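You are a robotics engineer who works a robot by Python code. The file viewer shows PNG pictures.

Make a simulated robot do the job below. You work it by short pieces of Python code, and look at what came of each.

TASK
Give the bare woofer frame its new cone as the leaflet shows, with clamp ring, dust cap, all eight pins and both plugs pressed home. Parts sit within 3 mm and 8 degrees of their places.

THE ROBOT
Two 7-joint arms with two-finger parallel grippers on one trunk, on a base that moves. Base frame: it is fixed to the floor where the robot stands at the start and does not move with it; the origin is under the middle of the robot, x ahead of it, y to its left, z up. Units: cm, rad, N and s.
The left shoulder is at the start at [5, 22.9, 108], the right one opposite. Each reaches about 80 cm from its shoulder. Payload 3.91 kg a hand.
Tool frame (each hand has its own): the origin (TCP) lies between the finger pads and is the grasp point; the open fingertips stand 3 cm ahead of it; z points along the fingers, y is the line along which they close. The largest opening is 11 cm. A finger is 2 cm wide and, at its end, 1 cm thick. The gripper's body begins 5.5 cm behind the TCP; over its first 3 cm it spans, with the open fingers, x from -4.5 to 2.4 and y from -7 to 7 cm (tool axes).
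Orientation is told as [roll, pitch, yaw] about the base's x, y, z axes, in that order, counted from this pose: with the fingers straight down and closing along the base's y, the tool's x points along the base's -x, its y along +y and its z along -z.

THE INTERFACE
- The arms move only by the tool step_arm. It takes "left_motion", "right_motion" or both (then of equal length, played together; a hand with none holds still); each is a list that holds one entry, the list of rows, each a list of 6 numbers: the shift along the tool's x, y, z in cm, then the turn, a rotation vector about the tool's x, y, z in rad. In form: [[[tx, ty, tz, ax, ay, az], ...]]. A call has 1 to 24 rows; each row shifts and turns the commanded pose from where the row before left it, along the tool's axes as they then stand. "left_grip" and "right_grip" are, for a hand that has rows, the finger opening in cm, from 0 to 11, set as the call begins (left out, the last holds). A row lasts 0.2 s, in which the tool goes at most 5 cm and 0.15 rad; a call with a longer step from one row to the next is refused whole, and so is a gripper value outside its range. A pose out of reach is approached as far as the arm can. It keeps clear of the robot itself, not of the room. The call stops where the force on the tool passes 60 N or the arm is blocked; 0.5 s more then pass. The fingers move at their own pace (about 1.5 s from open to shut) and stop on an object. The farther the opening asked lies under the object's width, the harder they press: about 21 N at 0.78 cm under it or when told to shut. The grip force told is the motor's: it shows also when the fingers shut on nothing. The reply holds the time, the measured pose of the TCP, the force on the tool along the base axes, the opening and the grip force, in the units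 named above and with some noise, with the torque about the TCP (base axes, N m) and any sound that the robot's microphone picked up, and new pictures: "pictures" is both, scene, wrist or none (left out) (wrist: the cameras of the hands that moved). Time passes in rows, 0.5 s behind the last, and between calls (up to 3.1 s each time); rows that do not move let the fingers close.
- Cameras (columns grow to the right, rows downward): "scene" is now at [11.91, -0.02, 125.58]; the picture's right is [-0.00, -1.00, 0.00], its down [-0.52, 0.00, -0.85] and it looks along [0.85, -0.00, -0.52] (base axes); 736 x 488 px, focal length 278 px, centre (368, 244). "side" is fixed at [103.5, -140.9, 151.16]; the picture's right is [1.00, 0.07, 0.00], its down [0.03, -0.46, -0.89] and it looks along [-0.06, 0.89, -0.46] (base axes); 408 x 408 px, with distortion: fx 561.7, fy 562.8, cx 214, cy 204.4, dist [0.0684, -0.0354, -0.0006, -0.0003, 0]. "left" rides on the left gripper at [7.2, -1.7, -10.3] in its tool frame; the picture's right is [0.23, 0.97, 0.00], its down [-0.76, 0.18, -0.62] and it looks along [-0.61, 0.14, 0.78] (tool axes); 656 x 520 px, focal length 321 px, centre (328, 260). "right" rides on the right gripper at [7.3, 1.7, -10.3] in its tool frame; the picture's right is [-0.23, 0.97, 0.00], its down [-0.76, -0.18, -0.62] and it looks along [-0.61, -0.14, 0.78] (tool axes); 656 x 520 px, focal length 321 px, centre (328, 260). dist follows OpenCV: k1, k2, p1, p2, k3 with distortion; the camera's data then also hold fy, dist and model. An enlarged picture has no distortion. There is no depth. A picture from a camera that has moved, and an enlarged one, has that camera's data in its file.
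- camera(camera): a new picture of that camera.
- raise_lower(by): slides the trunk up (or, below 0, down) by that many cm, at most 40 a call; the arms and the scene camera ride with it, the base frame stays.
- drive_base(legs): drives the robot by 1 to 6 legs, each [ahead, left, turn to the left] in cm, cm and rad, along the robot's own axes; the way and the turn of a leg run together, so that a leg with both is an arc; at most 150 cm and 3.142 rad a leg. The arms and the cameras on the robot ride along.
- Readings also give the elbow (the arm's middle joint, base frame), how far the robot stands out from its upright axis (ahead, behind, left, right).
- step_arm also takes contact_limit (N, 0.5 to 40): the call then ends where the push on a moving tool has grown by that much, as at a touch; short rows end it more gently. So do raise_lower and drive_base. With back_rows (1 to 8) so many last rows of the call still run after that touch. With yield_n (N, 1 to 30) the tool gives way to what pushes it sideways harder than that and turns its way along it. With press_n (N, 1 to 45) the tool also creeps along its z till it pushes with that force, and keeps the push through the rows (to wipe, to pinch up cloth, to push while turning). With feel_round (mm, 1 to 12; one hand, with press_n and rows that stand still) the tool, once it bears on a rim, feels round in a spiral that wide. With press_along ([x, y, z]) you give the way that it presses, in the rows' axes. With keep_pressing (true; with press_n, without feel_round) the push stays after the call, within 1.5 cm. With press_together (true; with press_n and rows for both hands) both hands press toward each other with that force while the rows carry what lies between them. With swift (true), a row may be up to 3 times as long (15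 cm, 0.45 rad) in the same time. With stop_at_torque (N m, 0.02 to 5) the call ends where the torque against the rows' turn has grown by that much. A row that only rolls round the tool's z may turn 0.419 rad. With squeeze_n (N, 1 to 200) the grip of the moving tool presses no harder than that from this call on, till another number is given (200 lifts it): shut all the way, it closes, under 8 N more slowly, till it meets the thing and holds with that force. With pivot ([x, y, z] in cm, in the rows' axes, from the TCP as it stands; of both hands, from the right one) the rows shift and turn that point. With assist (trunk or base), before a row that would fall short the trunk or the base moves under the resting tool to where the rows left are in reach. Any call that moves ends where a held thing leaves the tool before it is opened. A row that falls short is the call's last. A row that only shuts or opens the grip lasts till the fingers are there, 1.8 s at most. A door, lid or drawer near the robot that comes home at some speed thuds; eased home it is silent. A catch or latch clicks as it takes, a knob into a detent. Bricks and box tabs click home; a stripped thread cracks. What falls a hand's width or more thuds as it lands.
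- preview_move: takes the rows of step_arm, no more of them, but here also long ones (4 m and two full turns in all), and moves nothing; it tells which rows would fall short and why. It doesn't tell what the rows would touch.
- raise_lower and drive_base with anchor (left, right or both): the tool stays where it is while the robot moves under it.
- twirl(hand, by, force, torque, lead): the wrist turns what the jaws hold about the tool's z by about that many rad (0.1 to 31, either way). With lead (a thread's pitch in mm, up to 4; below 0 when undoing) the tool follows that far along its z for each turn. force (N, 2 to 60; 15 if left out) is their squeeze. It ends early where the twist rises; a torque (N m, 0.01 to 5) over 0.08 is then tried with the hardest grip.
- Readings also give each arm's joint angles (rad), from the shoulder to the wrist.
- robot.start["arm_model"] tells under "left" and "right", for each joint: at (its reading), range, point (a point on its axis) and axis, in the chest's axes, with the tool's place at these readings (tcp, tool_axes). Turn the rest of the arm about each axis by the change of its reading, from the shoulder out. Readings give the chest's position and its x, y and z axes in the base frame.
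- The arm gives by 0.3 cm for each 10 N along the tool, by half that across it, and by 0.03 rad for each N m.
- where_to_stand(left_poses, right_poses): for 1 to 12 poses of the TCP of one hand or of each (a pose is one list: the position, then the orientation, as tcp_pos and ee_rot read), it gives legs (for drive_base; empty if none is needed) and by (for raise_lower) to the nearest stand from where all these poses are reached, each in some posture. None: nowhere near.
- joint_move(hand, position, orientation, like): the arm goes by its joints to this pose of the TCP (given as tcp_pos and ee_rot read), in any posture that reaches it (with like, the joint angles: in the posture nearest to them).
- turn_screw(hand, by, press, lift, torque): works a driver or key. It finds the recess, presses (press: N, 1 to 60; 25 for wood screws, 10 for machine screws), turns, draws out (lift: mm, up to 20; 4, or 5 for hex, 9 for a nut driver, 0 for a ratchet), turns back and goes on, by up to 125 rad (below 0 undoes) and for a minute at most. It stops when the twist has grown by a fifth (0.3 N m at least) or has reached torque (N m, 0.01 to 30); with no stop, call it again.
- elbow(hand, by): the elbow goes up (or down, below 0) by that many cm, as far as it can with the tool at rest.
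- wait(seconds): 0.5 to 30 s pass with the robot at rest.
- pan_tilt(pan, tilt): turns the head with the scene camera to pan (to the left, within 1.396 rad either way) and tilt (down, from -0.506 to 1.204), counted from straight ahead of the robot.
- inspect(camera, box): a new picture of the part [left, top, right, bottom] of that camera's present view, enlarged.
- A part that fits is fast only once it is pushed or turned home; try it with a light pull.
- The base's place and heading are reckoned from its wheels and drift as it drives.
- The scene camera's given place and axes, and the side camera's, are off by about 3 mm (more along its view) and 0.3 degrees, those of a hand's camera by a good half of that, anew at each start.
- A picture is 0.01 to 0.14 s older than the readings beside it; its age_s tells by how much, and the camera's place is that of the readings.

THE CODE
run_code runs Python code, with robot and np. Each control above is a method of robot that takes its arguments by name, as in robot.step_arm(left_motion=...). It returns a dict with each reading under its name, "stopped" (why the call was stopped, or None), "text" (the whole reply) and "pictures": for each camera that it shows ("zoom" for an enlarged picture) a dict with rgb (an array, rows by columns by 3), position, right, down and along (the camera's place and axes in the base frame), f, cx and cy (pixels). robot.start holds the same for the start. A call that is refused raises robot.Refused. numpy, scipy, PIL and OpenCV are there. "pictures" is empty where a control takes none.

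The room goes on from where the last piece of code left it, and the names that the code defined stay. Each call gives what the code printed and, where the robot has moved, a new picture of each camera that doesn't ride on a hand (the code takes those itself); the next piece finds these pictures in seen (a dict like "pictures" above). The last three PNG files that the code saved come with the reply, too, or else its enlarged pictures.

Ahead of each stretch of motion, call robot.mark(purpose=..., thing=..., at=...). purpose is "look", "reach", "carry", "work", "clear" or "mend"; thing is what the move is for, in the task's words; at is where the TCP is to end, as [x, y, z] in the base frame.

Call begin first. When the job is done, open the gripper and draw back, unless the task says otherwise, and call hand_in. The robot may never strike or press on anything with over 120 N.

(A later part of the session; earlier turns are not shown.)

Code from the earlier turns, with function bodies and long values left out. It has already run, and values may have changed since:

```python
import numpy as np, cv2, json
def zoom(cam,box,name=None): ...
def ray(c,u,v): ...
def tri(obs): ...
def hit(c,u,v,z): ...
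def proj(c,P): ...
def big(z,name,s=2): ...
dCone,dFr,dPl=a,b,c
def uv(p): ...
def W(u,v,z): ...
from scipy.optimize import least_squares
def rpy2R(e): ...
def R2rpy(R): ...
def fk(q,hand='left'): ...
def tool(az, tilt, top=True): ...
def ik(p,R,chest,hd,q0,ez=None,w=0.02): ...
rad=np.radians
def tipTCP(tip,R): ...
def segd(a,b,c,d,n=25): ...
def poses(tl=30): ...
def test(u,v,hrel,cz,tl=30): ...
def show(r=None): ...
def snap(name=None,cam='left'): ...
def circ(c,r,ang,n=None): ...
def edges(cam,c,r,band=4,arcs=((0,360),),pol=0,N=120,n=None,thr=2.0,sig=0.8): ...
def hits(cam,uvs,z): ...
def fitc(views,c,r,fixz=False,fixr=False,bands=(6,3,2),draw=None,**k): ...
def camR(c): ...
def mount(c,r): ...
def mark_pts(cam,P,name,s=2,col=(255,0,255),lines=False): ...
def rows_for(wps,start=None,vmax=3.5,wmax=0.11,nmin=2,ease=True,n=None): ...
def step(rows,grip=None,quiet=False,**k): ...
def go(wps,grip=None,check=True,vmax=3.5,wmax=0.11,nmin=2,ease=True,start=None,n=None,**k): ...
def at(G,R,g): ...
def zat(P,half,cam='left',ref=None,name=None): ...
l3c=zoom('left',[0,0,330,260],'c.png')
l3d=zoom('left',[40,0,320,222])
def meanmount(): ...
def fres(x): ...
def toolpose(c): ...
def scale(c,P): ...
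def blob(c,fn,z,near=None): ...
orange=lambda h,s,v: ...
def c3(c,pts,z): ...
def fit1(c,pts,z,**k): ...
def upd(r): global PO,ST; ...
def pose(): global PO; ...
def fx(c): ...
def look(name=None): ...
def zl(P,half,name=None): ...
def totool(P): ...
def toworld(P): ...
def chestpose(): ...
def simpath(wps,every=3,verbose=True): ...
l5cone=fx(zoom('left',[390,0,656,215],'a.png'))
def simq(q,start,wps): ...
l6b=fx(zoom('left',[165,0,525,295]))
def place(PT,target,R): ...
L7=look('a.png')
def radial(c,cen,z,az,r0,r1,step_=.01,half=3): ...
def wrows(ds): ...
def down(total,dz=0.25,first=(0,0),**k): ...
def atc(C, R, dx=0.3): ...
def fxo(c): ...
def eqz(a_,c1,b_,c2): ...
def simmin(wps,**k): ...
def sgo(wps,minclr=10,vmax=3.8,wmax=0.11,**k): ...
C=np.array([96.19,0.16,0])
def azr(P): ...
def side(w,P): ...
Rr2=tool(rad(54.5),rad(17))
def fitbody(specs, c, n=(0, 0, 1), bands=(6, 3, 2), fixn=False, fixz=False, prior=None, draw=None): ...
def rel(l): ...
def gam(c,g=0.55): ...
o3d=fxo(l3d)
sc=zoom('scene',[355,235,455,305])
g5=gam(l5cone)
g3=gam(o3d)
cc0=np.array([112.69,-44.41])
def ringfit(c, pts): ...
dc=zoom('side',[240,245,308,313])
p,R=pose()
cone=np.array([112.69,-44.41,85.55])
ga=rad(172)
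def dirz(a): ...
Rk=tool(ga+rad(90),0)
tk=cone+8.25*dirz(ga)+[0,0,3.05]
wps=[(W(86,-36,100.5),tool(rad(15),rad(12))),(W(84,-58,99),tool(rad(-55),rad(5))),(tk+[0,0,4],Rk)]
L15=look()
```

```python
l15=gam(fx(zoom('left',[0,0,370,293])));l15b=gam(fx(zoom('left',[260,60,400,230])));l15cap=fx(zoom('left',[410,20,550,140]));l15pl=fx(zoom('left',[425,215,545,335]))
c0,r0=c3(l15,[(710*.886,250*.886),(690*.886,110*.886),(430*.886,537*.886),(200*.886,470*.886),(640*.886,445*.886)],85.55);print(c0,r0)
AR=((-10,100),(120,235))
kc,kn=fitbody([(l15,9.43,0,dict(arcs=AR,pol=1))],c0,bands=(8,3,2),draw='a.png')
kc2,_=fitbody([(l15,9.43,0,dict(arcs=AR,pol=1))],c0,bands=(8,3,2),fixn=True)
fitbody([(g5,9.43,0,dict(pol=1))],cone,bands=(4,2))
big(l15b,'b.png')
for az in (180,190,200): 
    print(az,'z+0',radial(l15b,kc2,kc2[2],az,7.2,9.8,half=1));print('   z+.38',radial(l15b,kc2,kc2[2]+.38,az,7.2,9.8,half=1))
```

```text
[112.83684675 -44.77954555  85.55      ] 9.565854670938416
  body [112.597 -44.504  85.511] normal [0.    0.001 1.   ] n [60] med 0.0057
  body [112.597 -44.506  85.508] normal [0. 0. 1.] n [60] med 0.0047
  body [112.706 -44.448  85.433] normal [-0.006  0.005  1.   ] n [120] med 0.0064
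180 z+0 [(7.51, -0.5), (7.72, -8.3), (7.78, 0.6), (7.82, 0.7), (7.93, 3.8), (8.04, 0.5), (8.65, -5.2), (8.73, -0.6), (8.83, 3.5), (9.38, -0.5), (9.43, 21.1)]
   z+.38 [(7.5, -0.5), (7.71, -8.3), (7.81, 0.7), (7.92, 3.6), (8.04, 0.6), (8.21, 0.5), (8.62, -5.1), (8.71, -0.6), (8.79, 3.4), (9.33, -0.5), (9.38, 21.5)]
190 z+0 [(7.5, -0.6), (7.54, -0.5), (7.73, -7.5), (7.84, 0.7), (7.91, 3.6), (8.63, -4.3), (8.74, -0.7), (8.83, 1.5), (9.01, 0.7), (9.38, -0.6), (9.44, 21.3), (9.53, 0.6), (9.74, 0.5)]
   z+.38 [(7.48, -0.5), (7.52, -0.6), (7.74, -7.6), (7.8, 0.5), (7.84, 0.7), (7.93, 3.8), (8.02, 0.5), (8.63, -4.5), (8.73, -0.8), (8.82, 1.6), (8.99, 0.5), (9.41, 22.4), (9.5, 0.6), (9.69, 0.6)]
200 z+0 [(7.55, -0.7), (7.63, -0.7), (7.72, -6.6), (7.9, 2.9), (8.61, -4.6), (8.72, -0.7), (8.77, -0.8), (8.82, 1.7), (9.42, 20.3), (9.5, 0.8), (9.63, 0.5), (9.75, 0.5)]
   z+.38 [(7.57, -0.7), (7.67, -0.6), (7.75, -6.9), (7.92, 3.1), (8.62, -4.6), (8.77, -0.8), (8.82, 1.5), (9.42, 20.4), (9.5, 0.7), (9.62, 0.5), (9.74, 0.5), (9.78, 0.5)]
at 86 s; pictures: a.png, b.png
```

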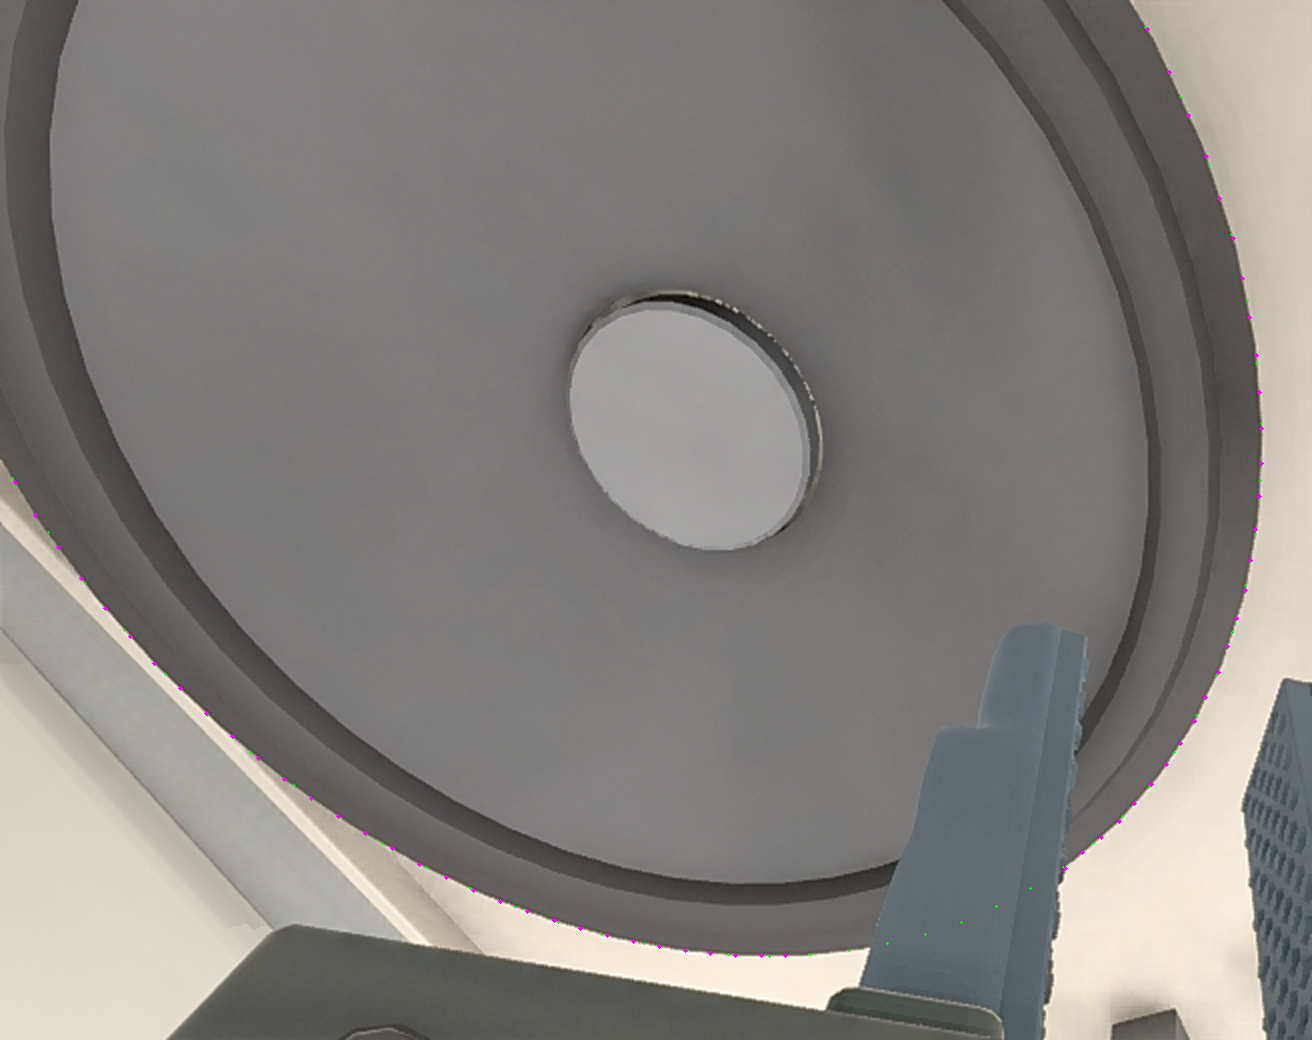

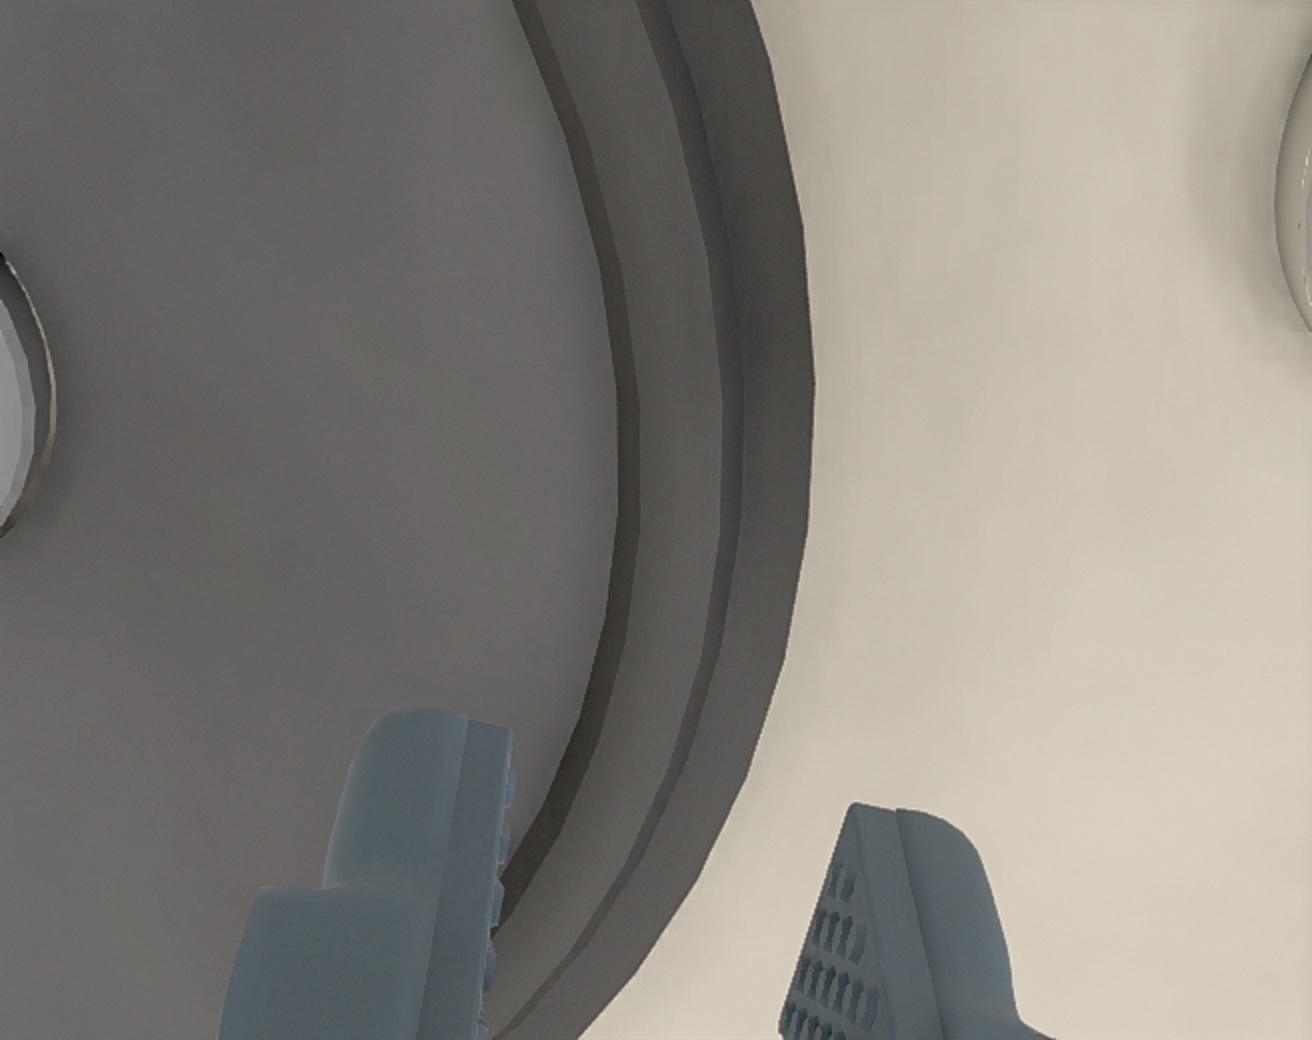

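```python
cone=kc2;tk=cone+8.24*dirz(ga)+[0,0,3.14]
go([(tk,Rk)],vmax=1.2,nmin=5)
def conefit(c0,n0=(0,0,1),name=None,bands=(8,3,2),**k):
    l=gam(fx(zoom('left',[0,0,380,301])));p,R=pose();a0=np.degrees(np.arctan2(*(p-c0)[1::-1]))
    arcs=((a0-175,a0-75),(a0+14,a0+60))
    return fitbody([(l,9.43,0,dict(arcs=arcs,pol=1,N=200)),(l,7.72,0,dict(arcs=((a0+14,a0+300),),pol=-1,N=100))],c0,n0,bands=bands,draw=name,**k)
kc,kn=conefit(cone,name='a.png');p,R=pose();print('tip above flange',(p+3*R[:,2]-kc)[2],'r',np.linalg.norm((p+3*R[:,2]-kc)[:2]))
big(gam(zoom('side',[215,235,283,303])),'b.png')
```

```text
t 87.6 stop None tcp [104.55, -43.36, 88.67] [-0.004, 0.001, 1.434] F [-0.7, -0.3, 0.0] gap 2.4 0.0 
   q [1.168, 0.798, -1.557, 0.705, -1.541, 1.173, -1.194] elb [ 66.3  -53.76 118.89] chest [32.64, -51.87, 128.12]
   >> ["left joints allow a turn about the tool's z of: [1.745, -4.189]"]
  body [112.556 -44.482  85.323] normal [0.001 0.003 1.   ] n [22, 24] med 0.0052
tip above flange 0.2659801601988505 r 8.140412578812093
at 88 s; pictures: scene, side, a.png, b.png
```

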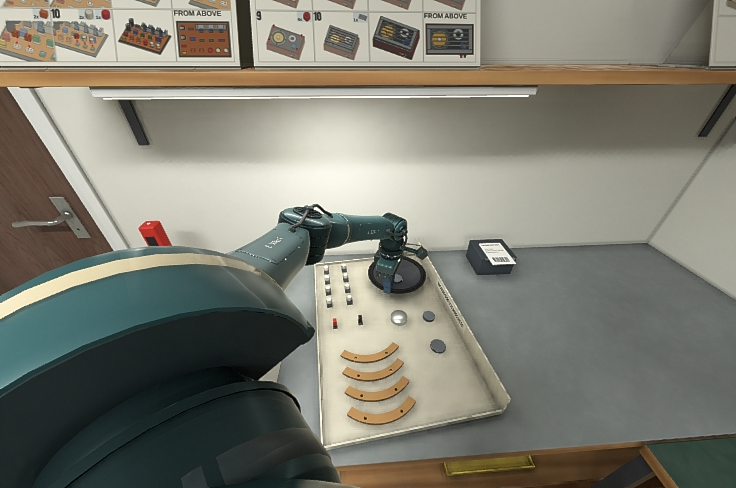

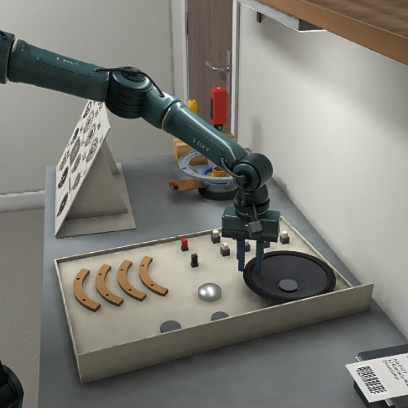

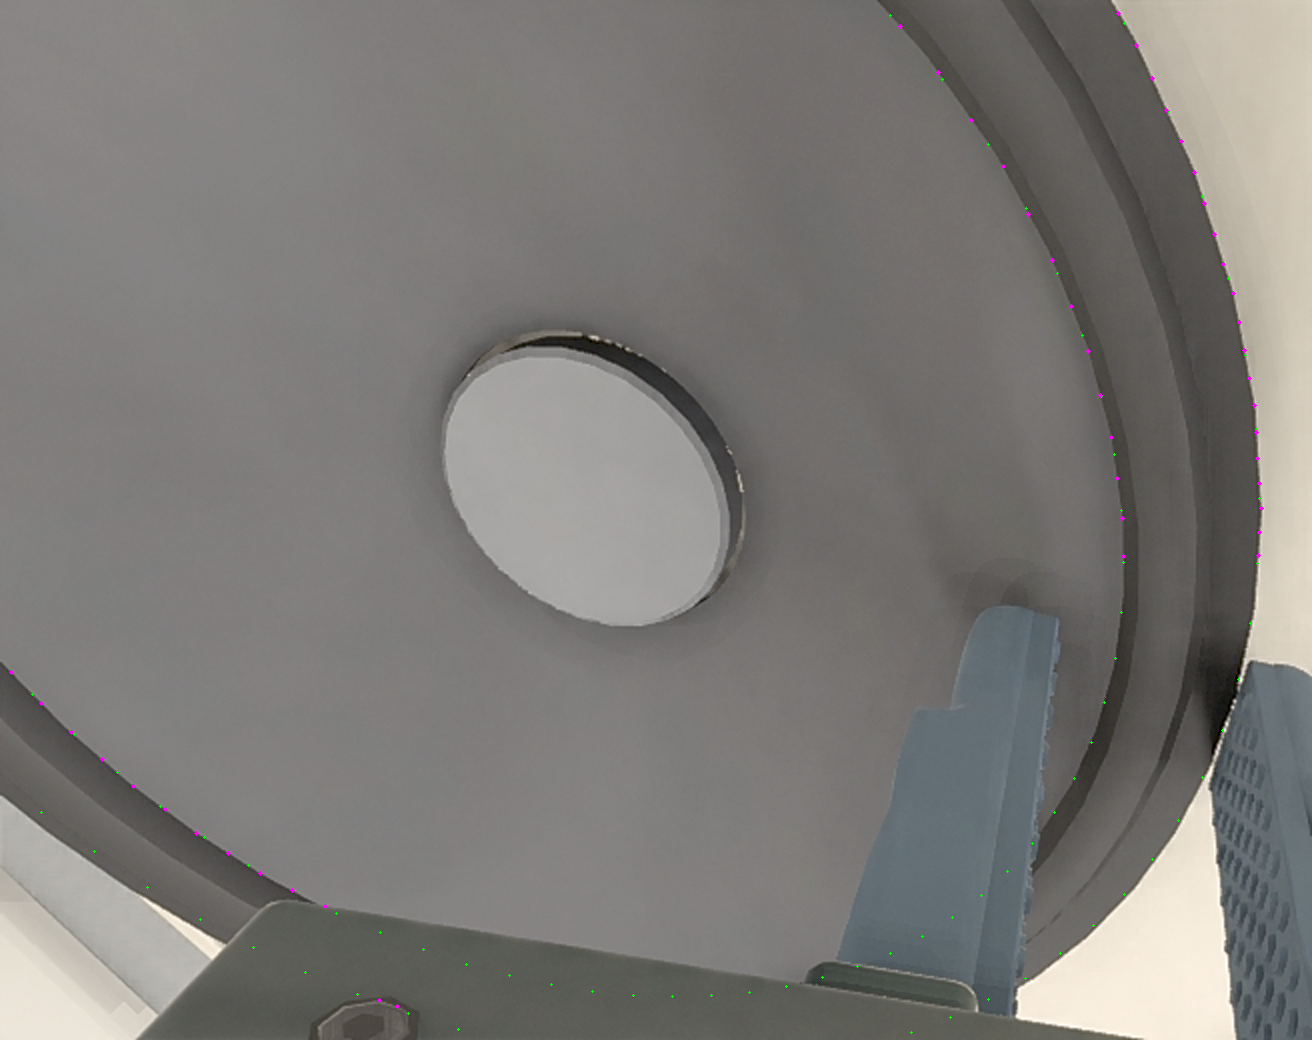

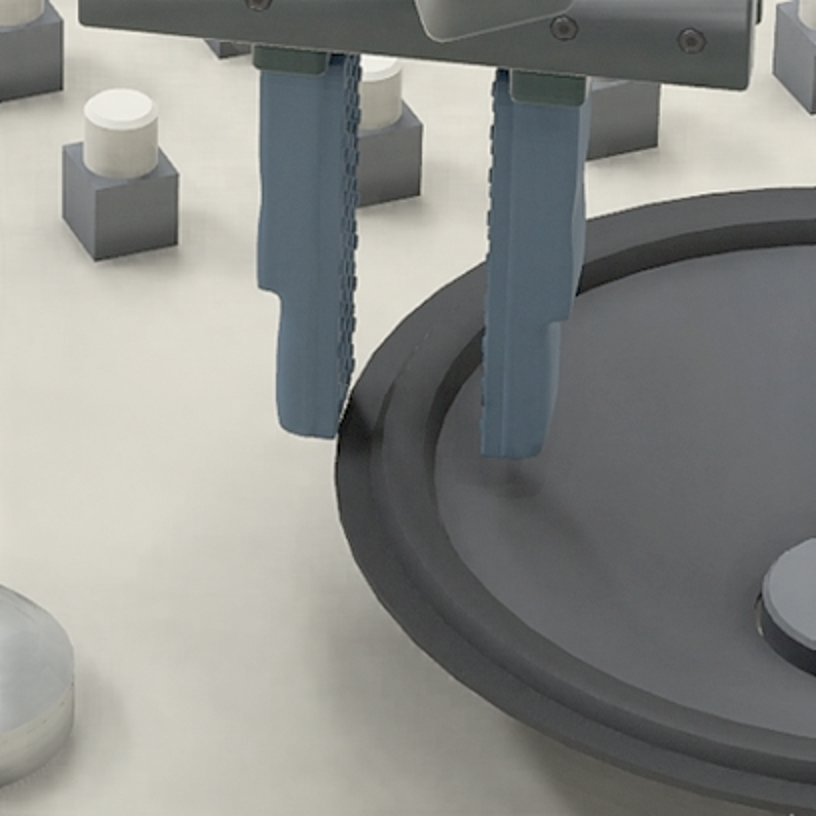

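```python
l16=gam(fx(zoom('left',[0,0,380,301])));L16=gam(look())
pts15=[(570/2,400/2),(660/2,308/2),(812/2,460/2),(720/2,549/2),(600/2,490/2)]
pts16=[(447/2,460/2),(545/2,357/2),(721/2,520/2),(630/2,625/2),(500/2,570/2)]
for zz in (83.0,83.3):
    a_=fit1(l15,pts15,zz,pol=-1,bands=(2,1.5));b_=fit1(l16,pts16,zz,pol=-1,bands=(2,1.5))
for v,c_ in ((l15,cone),(l16,kc)):
    p,R=v['tp'];a0=172
    for spec in ([(v,9.43,0,dict(arcs=((a0+14,a0+60),),pol=1,N=300)),(v,7.72,0,dict(arcs=((a0+14,a0+60),(20,70)),pol=-1,N=300))],):
        c_,n_=fitbody(spec,c_,bands=(5,2),fixn=True);print('tip above',(p+3*R[:,2]-c_)[2],np.linalg.norm((p+3*R[:,2]-c_)[:2]))
print(l15['tp'][0],l16['tp'][0])
```

```text
circle [112.595 -44.477  83.   ] r 1.975 n [110] med res 0.009
  circle [112.63  -44.426  83.   ] r 1.905 n [115] med res 0.006
  circle [112.486 -44.568  83.3  ] r 1.946 n [110] med res 0.009
  circle [112.492 -44.541  83.3  ] r 1.87 n [115] med res 0.006
  body [112.593 -44.491  85.326] normal [0. 0. 1.] n [30, 79] med 0.0047
tip above 4.396691848237495 8.221356191661462
  body [112.557 -44.479  85.303] normal [0. 0. 1.] n [29, 67] med 0.0053
tip above 0.2859883242289527 8.14056200498544
[104.45869066 -43.37251588  92.72312259] [104.48957263 -43.310845    88.58937455]
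at 88 s; pictures: 270_zoom.png
```

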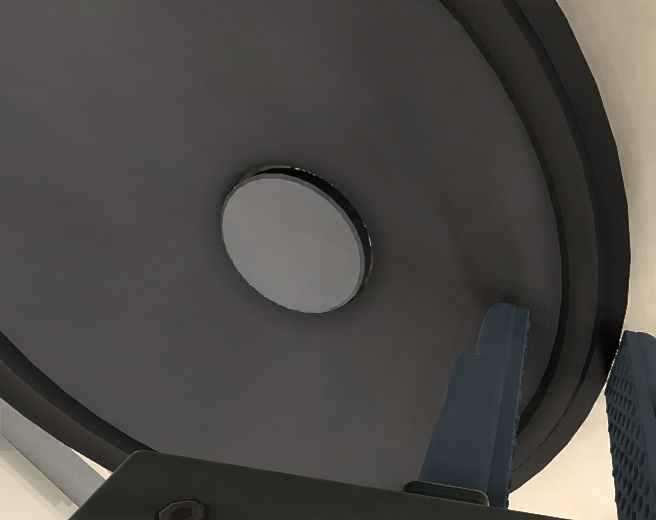

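```python
def conefit(c0,n0=(0,0,1),name=None,bands=(8,3,2),**k):
    l=gam(fx(zoom('left',[0,0,380,301])));p,R=pose();a0=np.degrees(np.arctan2(*(p-c0)[1::-1]))
    return fitbody([(l,9.43,0,dict(arcs=((a0+14,a0+60),),pol=0,N=300)),(l,7.72,-0.19,dict(arcs=((a0+14,a0+60),(a0-155,a0-100)),pol=-1,N=300))],c0,n0,bands=bands,draw=name,**k)
step(wrows([0.12*dirz(ga)+[0,0,-0.04]]),quiet=True)
step([[0]*6],grip=0,squeeze_n=6)
kc,kn=conefit(np.array([112.557,-44.479,85.49]))
step([[0]*6]*2,grip=0,squeeze_n=200)
kc,kn=conefit(kc,kn,name='a.png');print(totool(kc))
big(gam(zoom('side',[215,235,283,303])),'b.png')
```

```text
t 89.6 stop None tcp [104.33, -43.34, 88.63] [-0.005, 0.001, 1.434] F [0.8, 0.7, -0.6] gap 0.0 15.9 
   q [1.168, 0.805, -1.559, 0.719, -1.545, 1.171, -1.187] elb [ 66.29 -53.65 118.88] chest [32.64, -51.87, 128.12]
   >> ["left joints allow a turn about the tool's z of: [1.745, -4.189]"]
  body [112.506 -44.365  85.415] normal [-0.025  0.056  0.998] n [30, 43] med 0.0041
t 90.1 stop None tcp [104.34, -43.34, 88.64] [-0.005, 0.001, 1.434] F [0.1, -0.8, 1.2] gap 0.0 15.8 
   q [1.168, 0.805, -1.559, 0.719, -1.545, 1.171, -1.187] elb [ 66.29 -53.65 118.88] chest [32.64, -51.87, 128.12]
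   >> ["left joints allow a turn about the tool's z of: [1.745, -4.189]"]
  body [112.52  -44.383  85.359] normal [-0.021  0.073  0.997] n [30, 44] med 0.0053
[-0.05400113 -8.21025611  3.34442268]
at 90 s; pictures: scene, side, a.png, b.png
```

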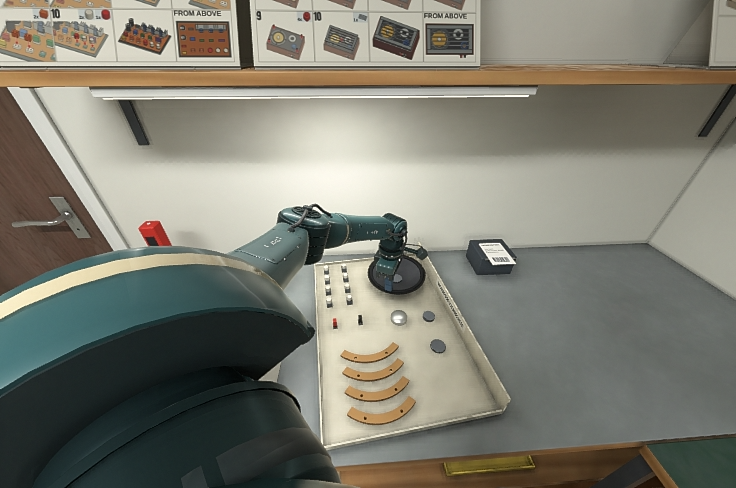

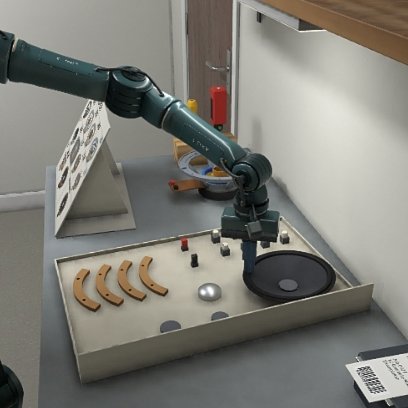

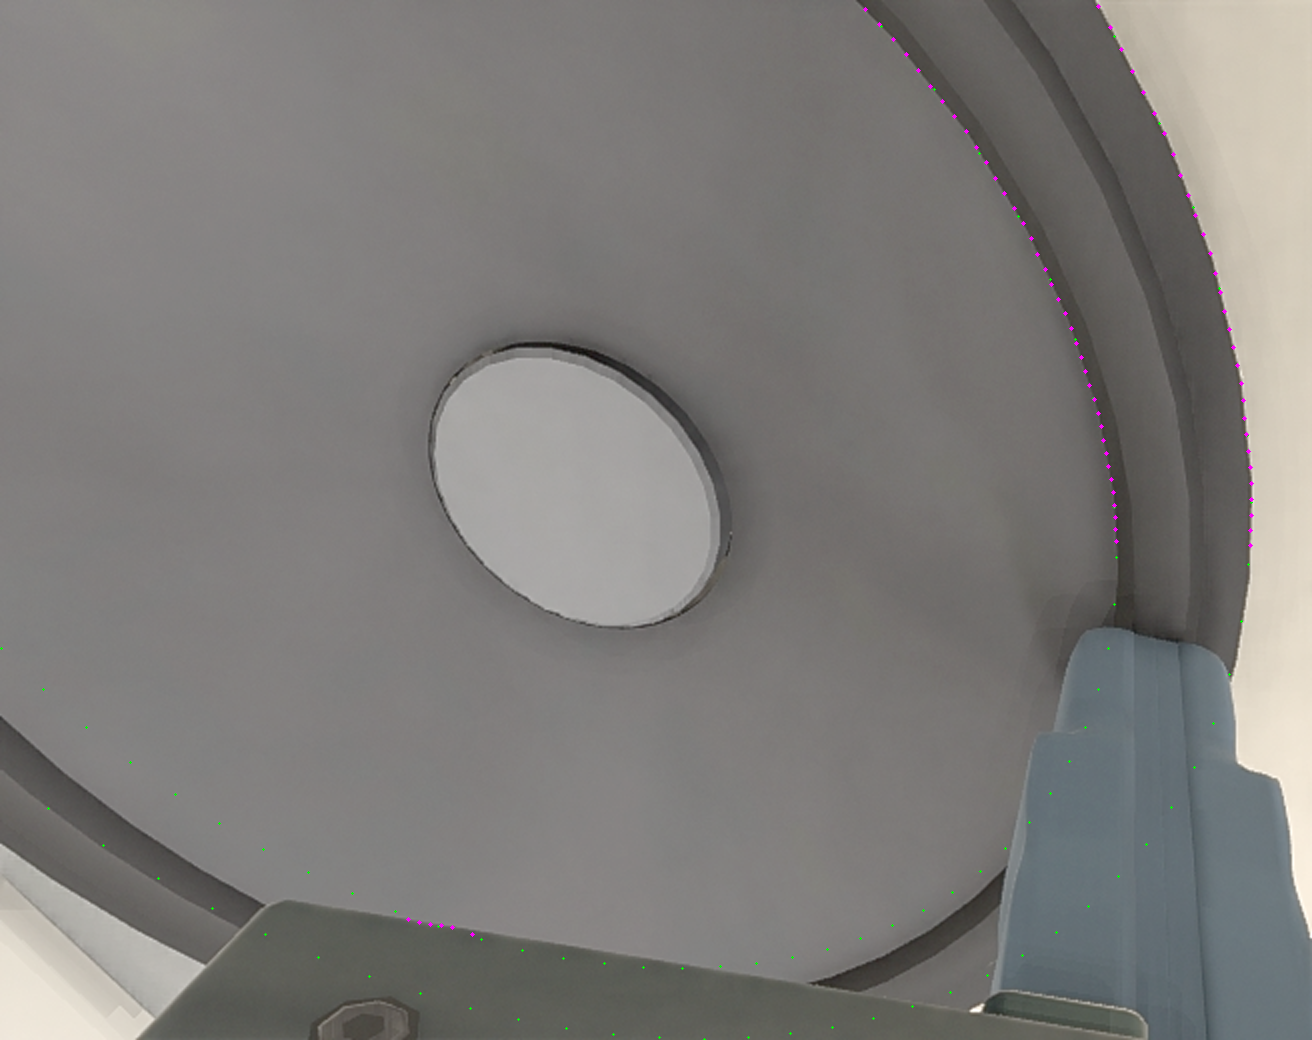

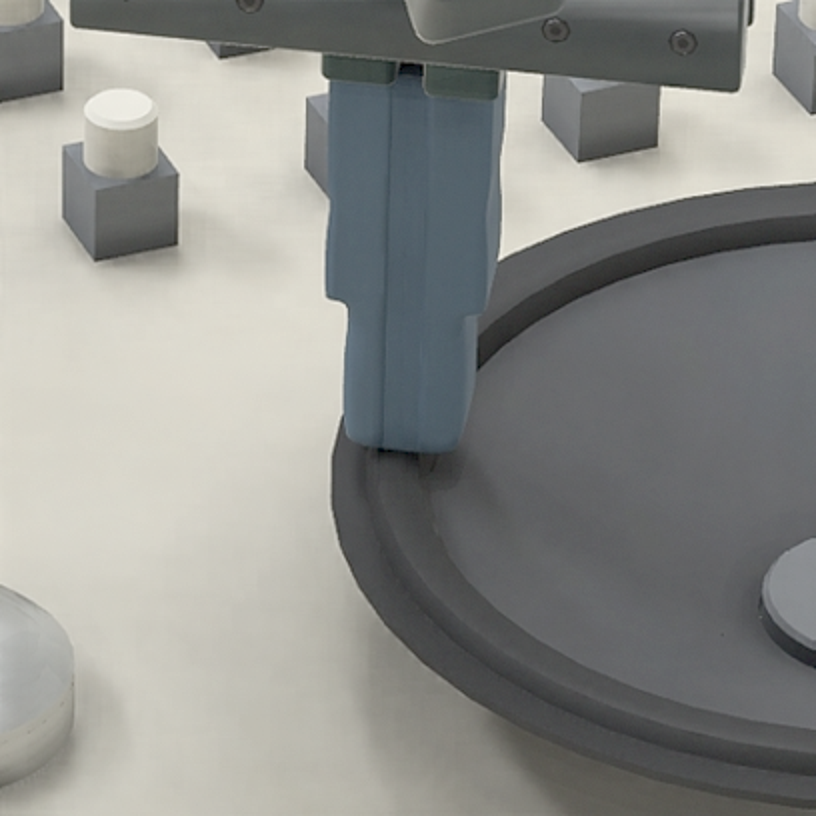

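```python
l17=gam(fx(zoom('left',[0,0,380,301])));p,R=pose();a0=172
best=[]
for nx in (-0.04,-0.06,-0.08):
    n0=np.array([nx,0.005,1]);c0=np.array([112.557+nx*3.1,-44.46,85.49-nx*2.1])
    kc,kn=fitbody([(l17,9.43,0,dict(arcs=((a0+14,a0+60),),pol=0,N=300)),(l17,7.72,-0.19,dict(arcs=((a0+14,a0+60),(25,55),(130,145)),pol=-1,N=300))],c0,n0,bands=(12,4,2),draw='a.png' if nx==-0.06 else None)
    print('tip above flange plane',(p+3*R[:,2]-kc)@kn)
sN=gam(zoom('side',[238,228,340,330]))
for v in (gam(dCone),sN):
    fitbody([(v,9.43,0,dict(arcs=((-20,130),(185,250)),pol=0))],hit(v,205,196,85.5),bands=(8,4,2))
```

```text
body [112.493 -44.343  85.723] normal [-0.052  0.009  0.999] n [30, 71] med 0.0043
tip above flange plane 0.3672103323697454
  body [112.493 -44.343  85.723] normal [-0.052  0.009  0.999] n [30, 71] med 0.0044
tip above flange plane 0.3673236818142132
  body [112.493 -44.343  85.723] normal [-0.052  0.009  0.999] n [30, 71] med 0.0043
tip above flange plane 0.36700656241539314
  body [112.296 -44.279  85.515] normal [-0.003 -0.01   1.   ] n [67] med 0.0081
  body [112.33  -43.371  84.737] normal [-0.049  0.028  0.998] n [54] med 0.0209
at 90 s; pictures: a.png
```

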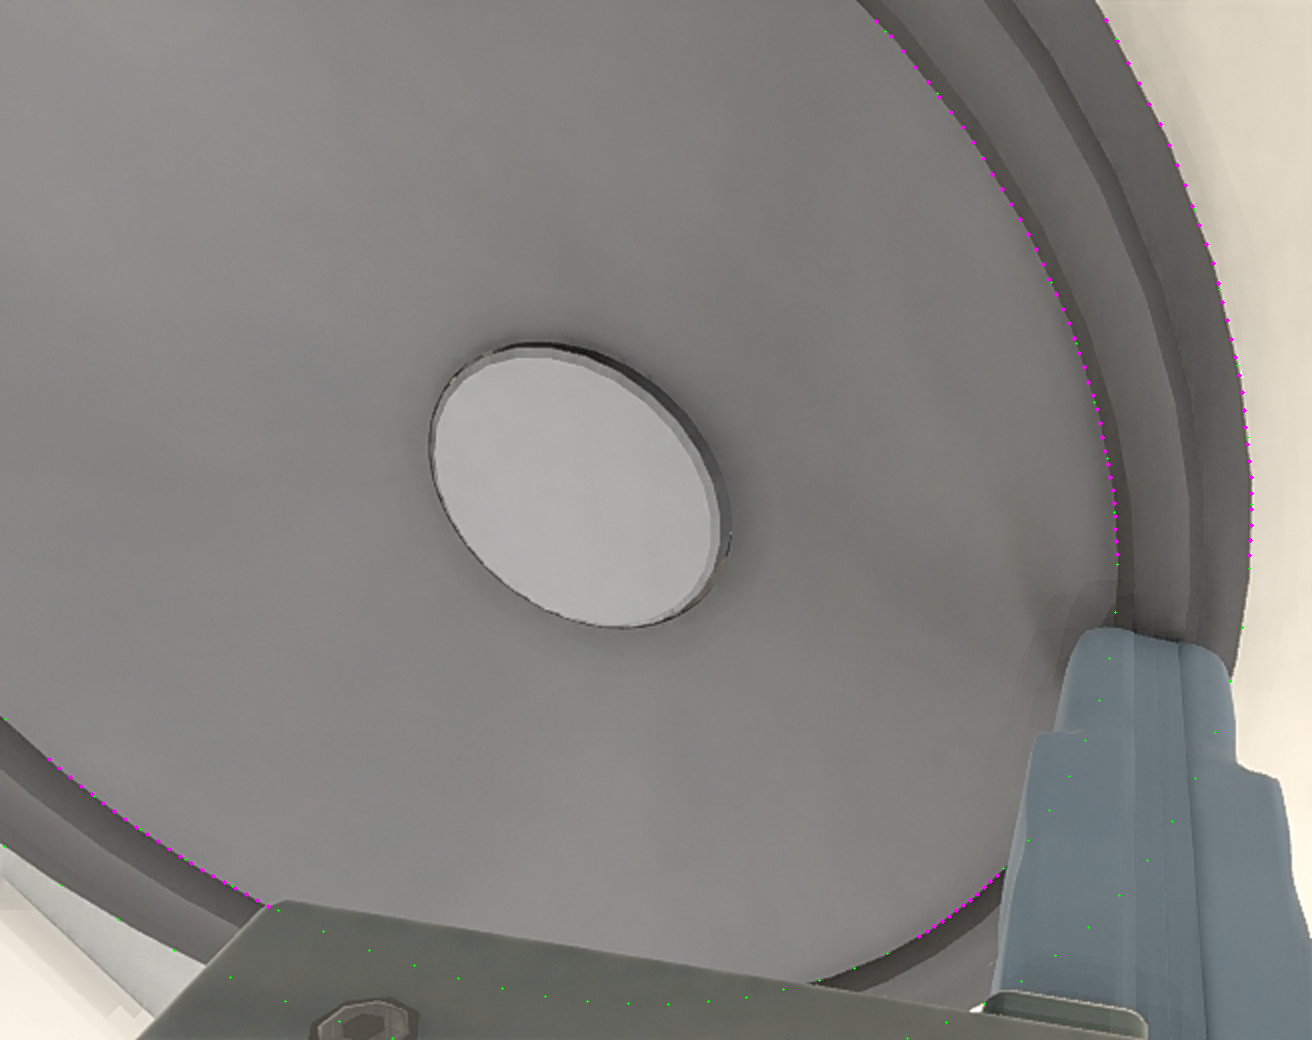

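```python
def conetool(ga,beta):
    o=dirz(ga);z=-o*np.sin(beta)+np.array([0,0,-np.cos(beta)]);y=o*np.cos(beta)+np.array([0,0,-np.sin(beta)])
    return np.stack([np.cross(y,z),y,z],1)
be=rad(18);Rk2=conetool(ga,be);print(Rk2.round(2),Rk.round(2))
def conegrip(c,Tr=8.43,Tz=-0.37): return c+Tr*dirz(ga)+[0,0,Tz]-3*Rk2[:,2]
cone=np.array([112.557,-44.479,85.49]);tk=conegrip(cone)
robot.mark(purpose='mend',thing='cone',at=list(tk))
p,R=pose()
go([(p+[0,0,0.9],Rk),(tk-2.0*Rk2[:,2],Rk2)],grip=2.6,vmax=0.8,wmax=0.1)
def conefit(c0,n0=(0,0,1),name=None,bands=(12,4,2),far=((-147,-105),),**k):
    l=gam(fx(zoom('left',[0,0,400,317])));p,R=pose();a0=np.degrees(np.arctan2(*(p+3*R[:,2]-c0)[1::-1]))
    return fitbody([(l,9.43,0,dict(arcs=((a0+14,a0+70),),pol=0,N=300)),(l,7.72,-0.19,dict(arcs=((a0+14,a0+70),)+tuple((a0+a,a0+b) for a,b in far),pol=-1,N=300))],c0,n0,bands=bands,draw=name,**k)
kc,kn=conefit(cone,name='a.png',far=((-190,-100),))
big(gam(zoom('side',[215,235,283,303])),'b.png')
```

```text
[[-0.14 -0.94  0.31]
 [-0.99  0.13 -0.04]
 [ 0.   -0.31 -0.95]] [[-0.14 -0.99  0.  ]
 [-0.99  0.14  0.  ]
 [ 0.    0.   -1.  ]]
t 91.8 stop None tcp [102.76, -43.16, 89.85] [-0.313, -0.002, 1.428] F [-0.5, -1.2, -0.1] gap 2.59 0.0 
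   q [1.164, 1.063, -1.635, 1.269, -1.902, 0.885, -0.728] elb [ 66.9  -45.78 121.13] chest [32.65, -51.89, 128.12]
   >> ["left joints allow a turn about the tool's z of: [2.269, -3.84]"]
  body [112.716 -44.434  85.572] normal [0.001 0.003 1.   ] n [12, 113] med 0.0062
at 92 s; pictures: scene, side, a.png, b.png
```

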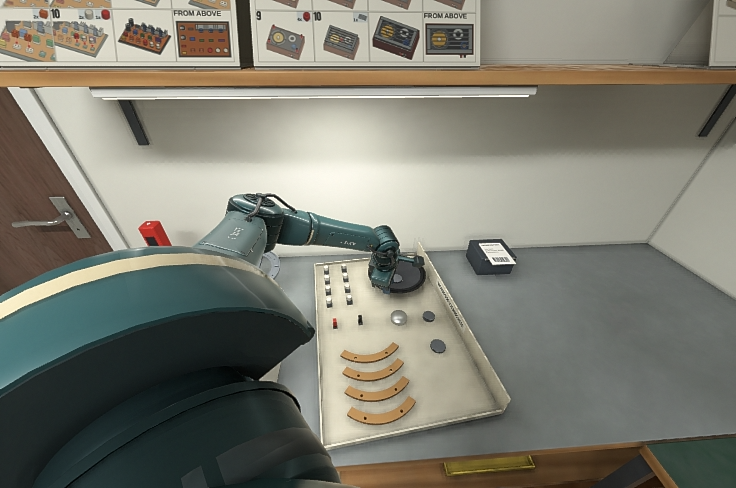

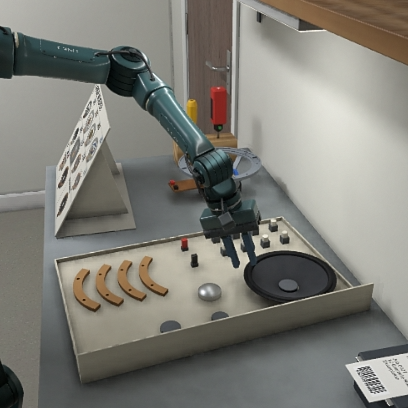

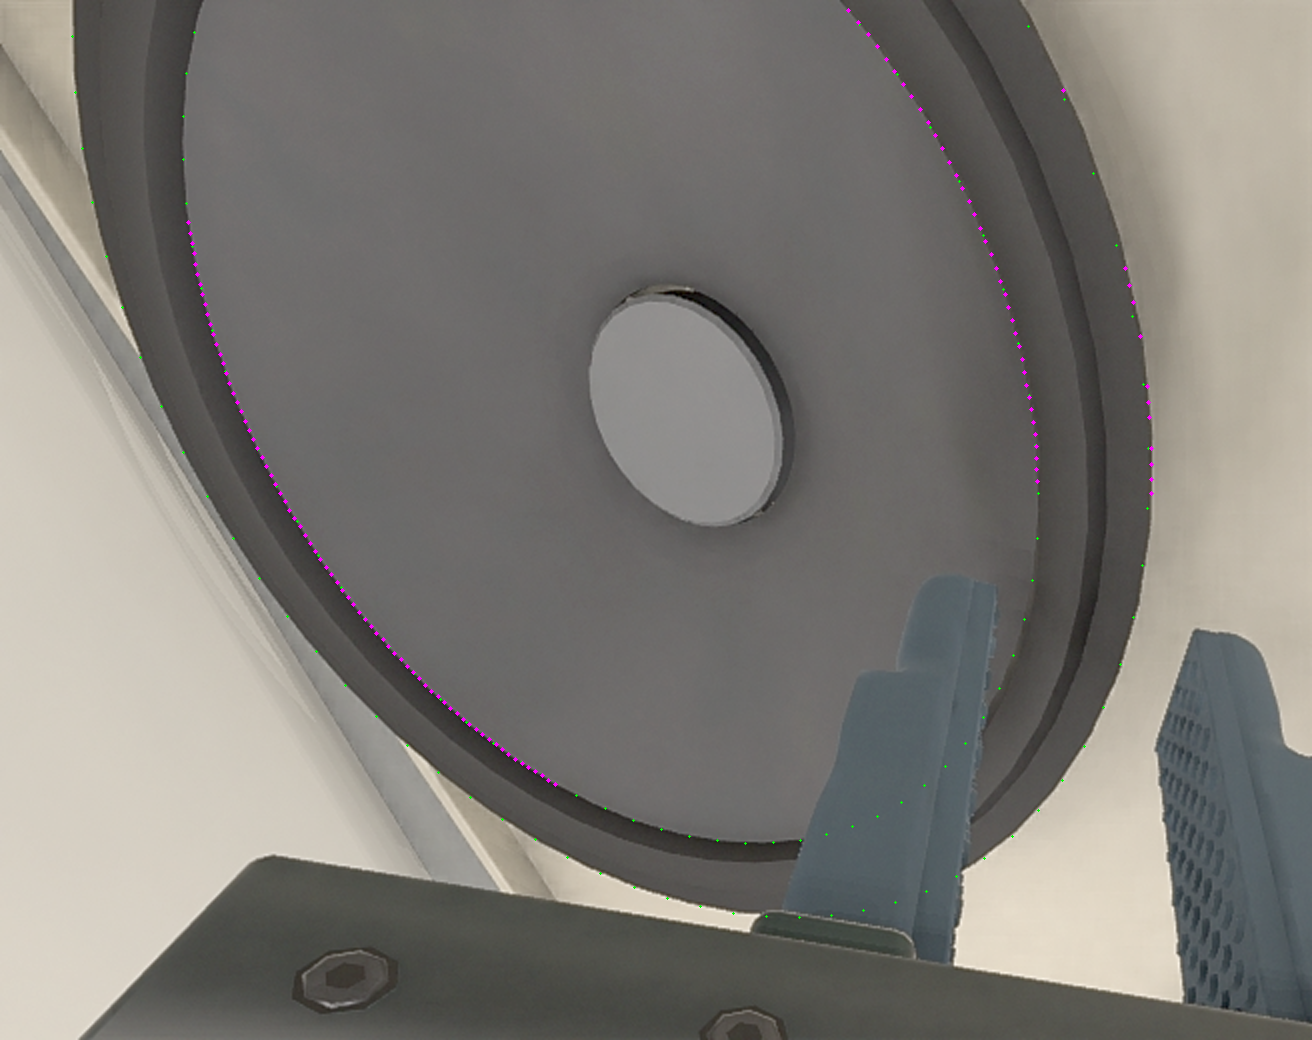

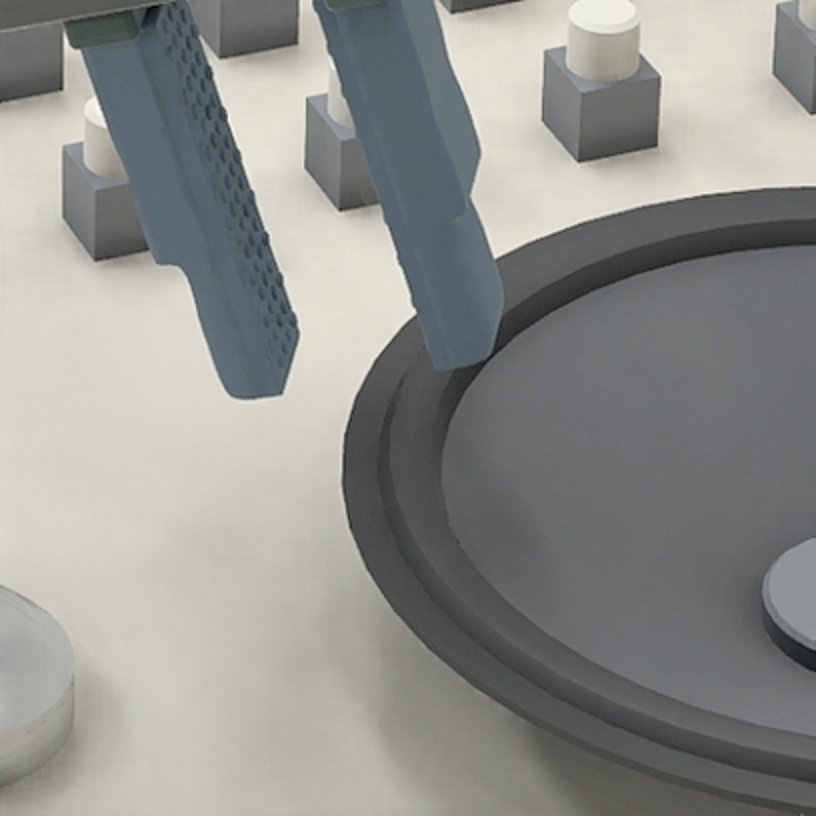

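```python
cone=kc.copy();tk=conegrip(cone,Tr=8.44,Tz=-0.42)
go([(tk,Rk2)],vmax=0.8)
kc,kn=conefit(cone,far=((-190,-100),));p,R=pose();T=p+3*R[:,2]-kc;print('T',np.linalg.norm(T[:2]),T[2])
step([[0]*6],grip=0,squeeze_n=200)
kc,kn=conefit(kc,name='a.png',far=((-190,-100),));p,R=pose();T=p+3*R[:,2]-kc;print('T',np.linalg.norm(T[:2]),T@kn)
big(gam(zoom('side',[215,235,283,303])),'b.png')
```

```text
t 92.6 stop None tcp [103.33, -43.16, 87.93] [-0.313, 0.0, 1.428] F [0.2, -0.3, 0.0] gap 2.59 0.1 
   q [1.131, 1.021, -1.635, 1.187, -1.883, 0.845, -0.764] elb [ 66.82 -47.26 120.24] chest [32.65, -51.87, 128.12]
   >> ["left joints allow a turn about the tool's z of: [2.269, -3.84]"]
  body [112.728 -44.452  85.512] normal [0.    0.003 1.   ] n [12, 112] med 0.0066
T 8.496033268985041 -0.40441680514450695
t 93.4 stop None tcp [103.32, -43.18, 87.92] [-0.313, 0.0, 1.435] F [-0.1, 0.2, -0.4] gap 1.51 20.8 
   q [1.131, 1.019, -1.635, 1.187, -1.885, 0.846, -0.754] elb [ 66.82 -47.26 120.24] chest [32.64, -51.87, 128.12]
   >> ["left joints allow a turn about the tool's z of: [2.269, -3.84]"]
  body [112.514 -44.365  85.599] normal [-0.016  0.012  1.   ] n [26, 112] med 0.0076
T 8.336941372880073 -0.31216075009150834
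at 93 s; pictures: scene, side, a.png, b.png
```

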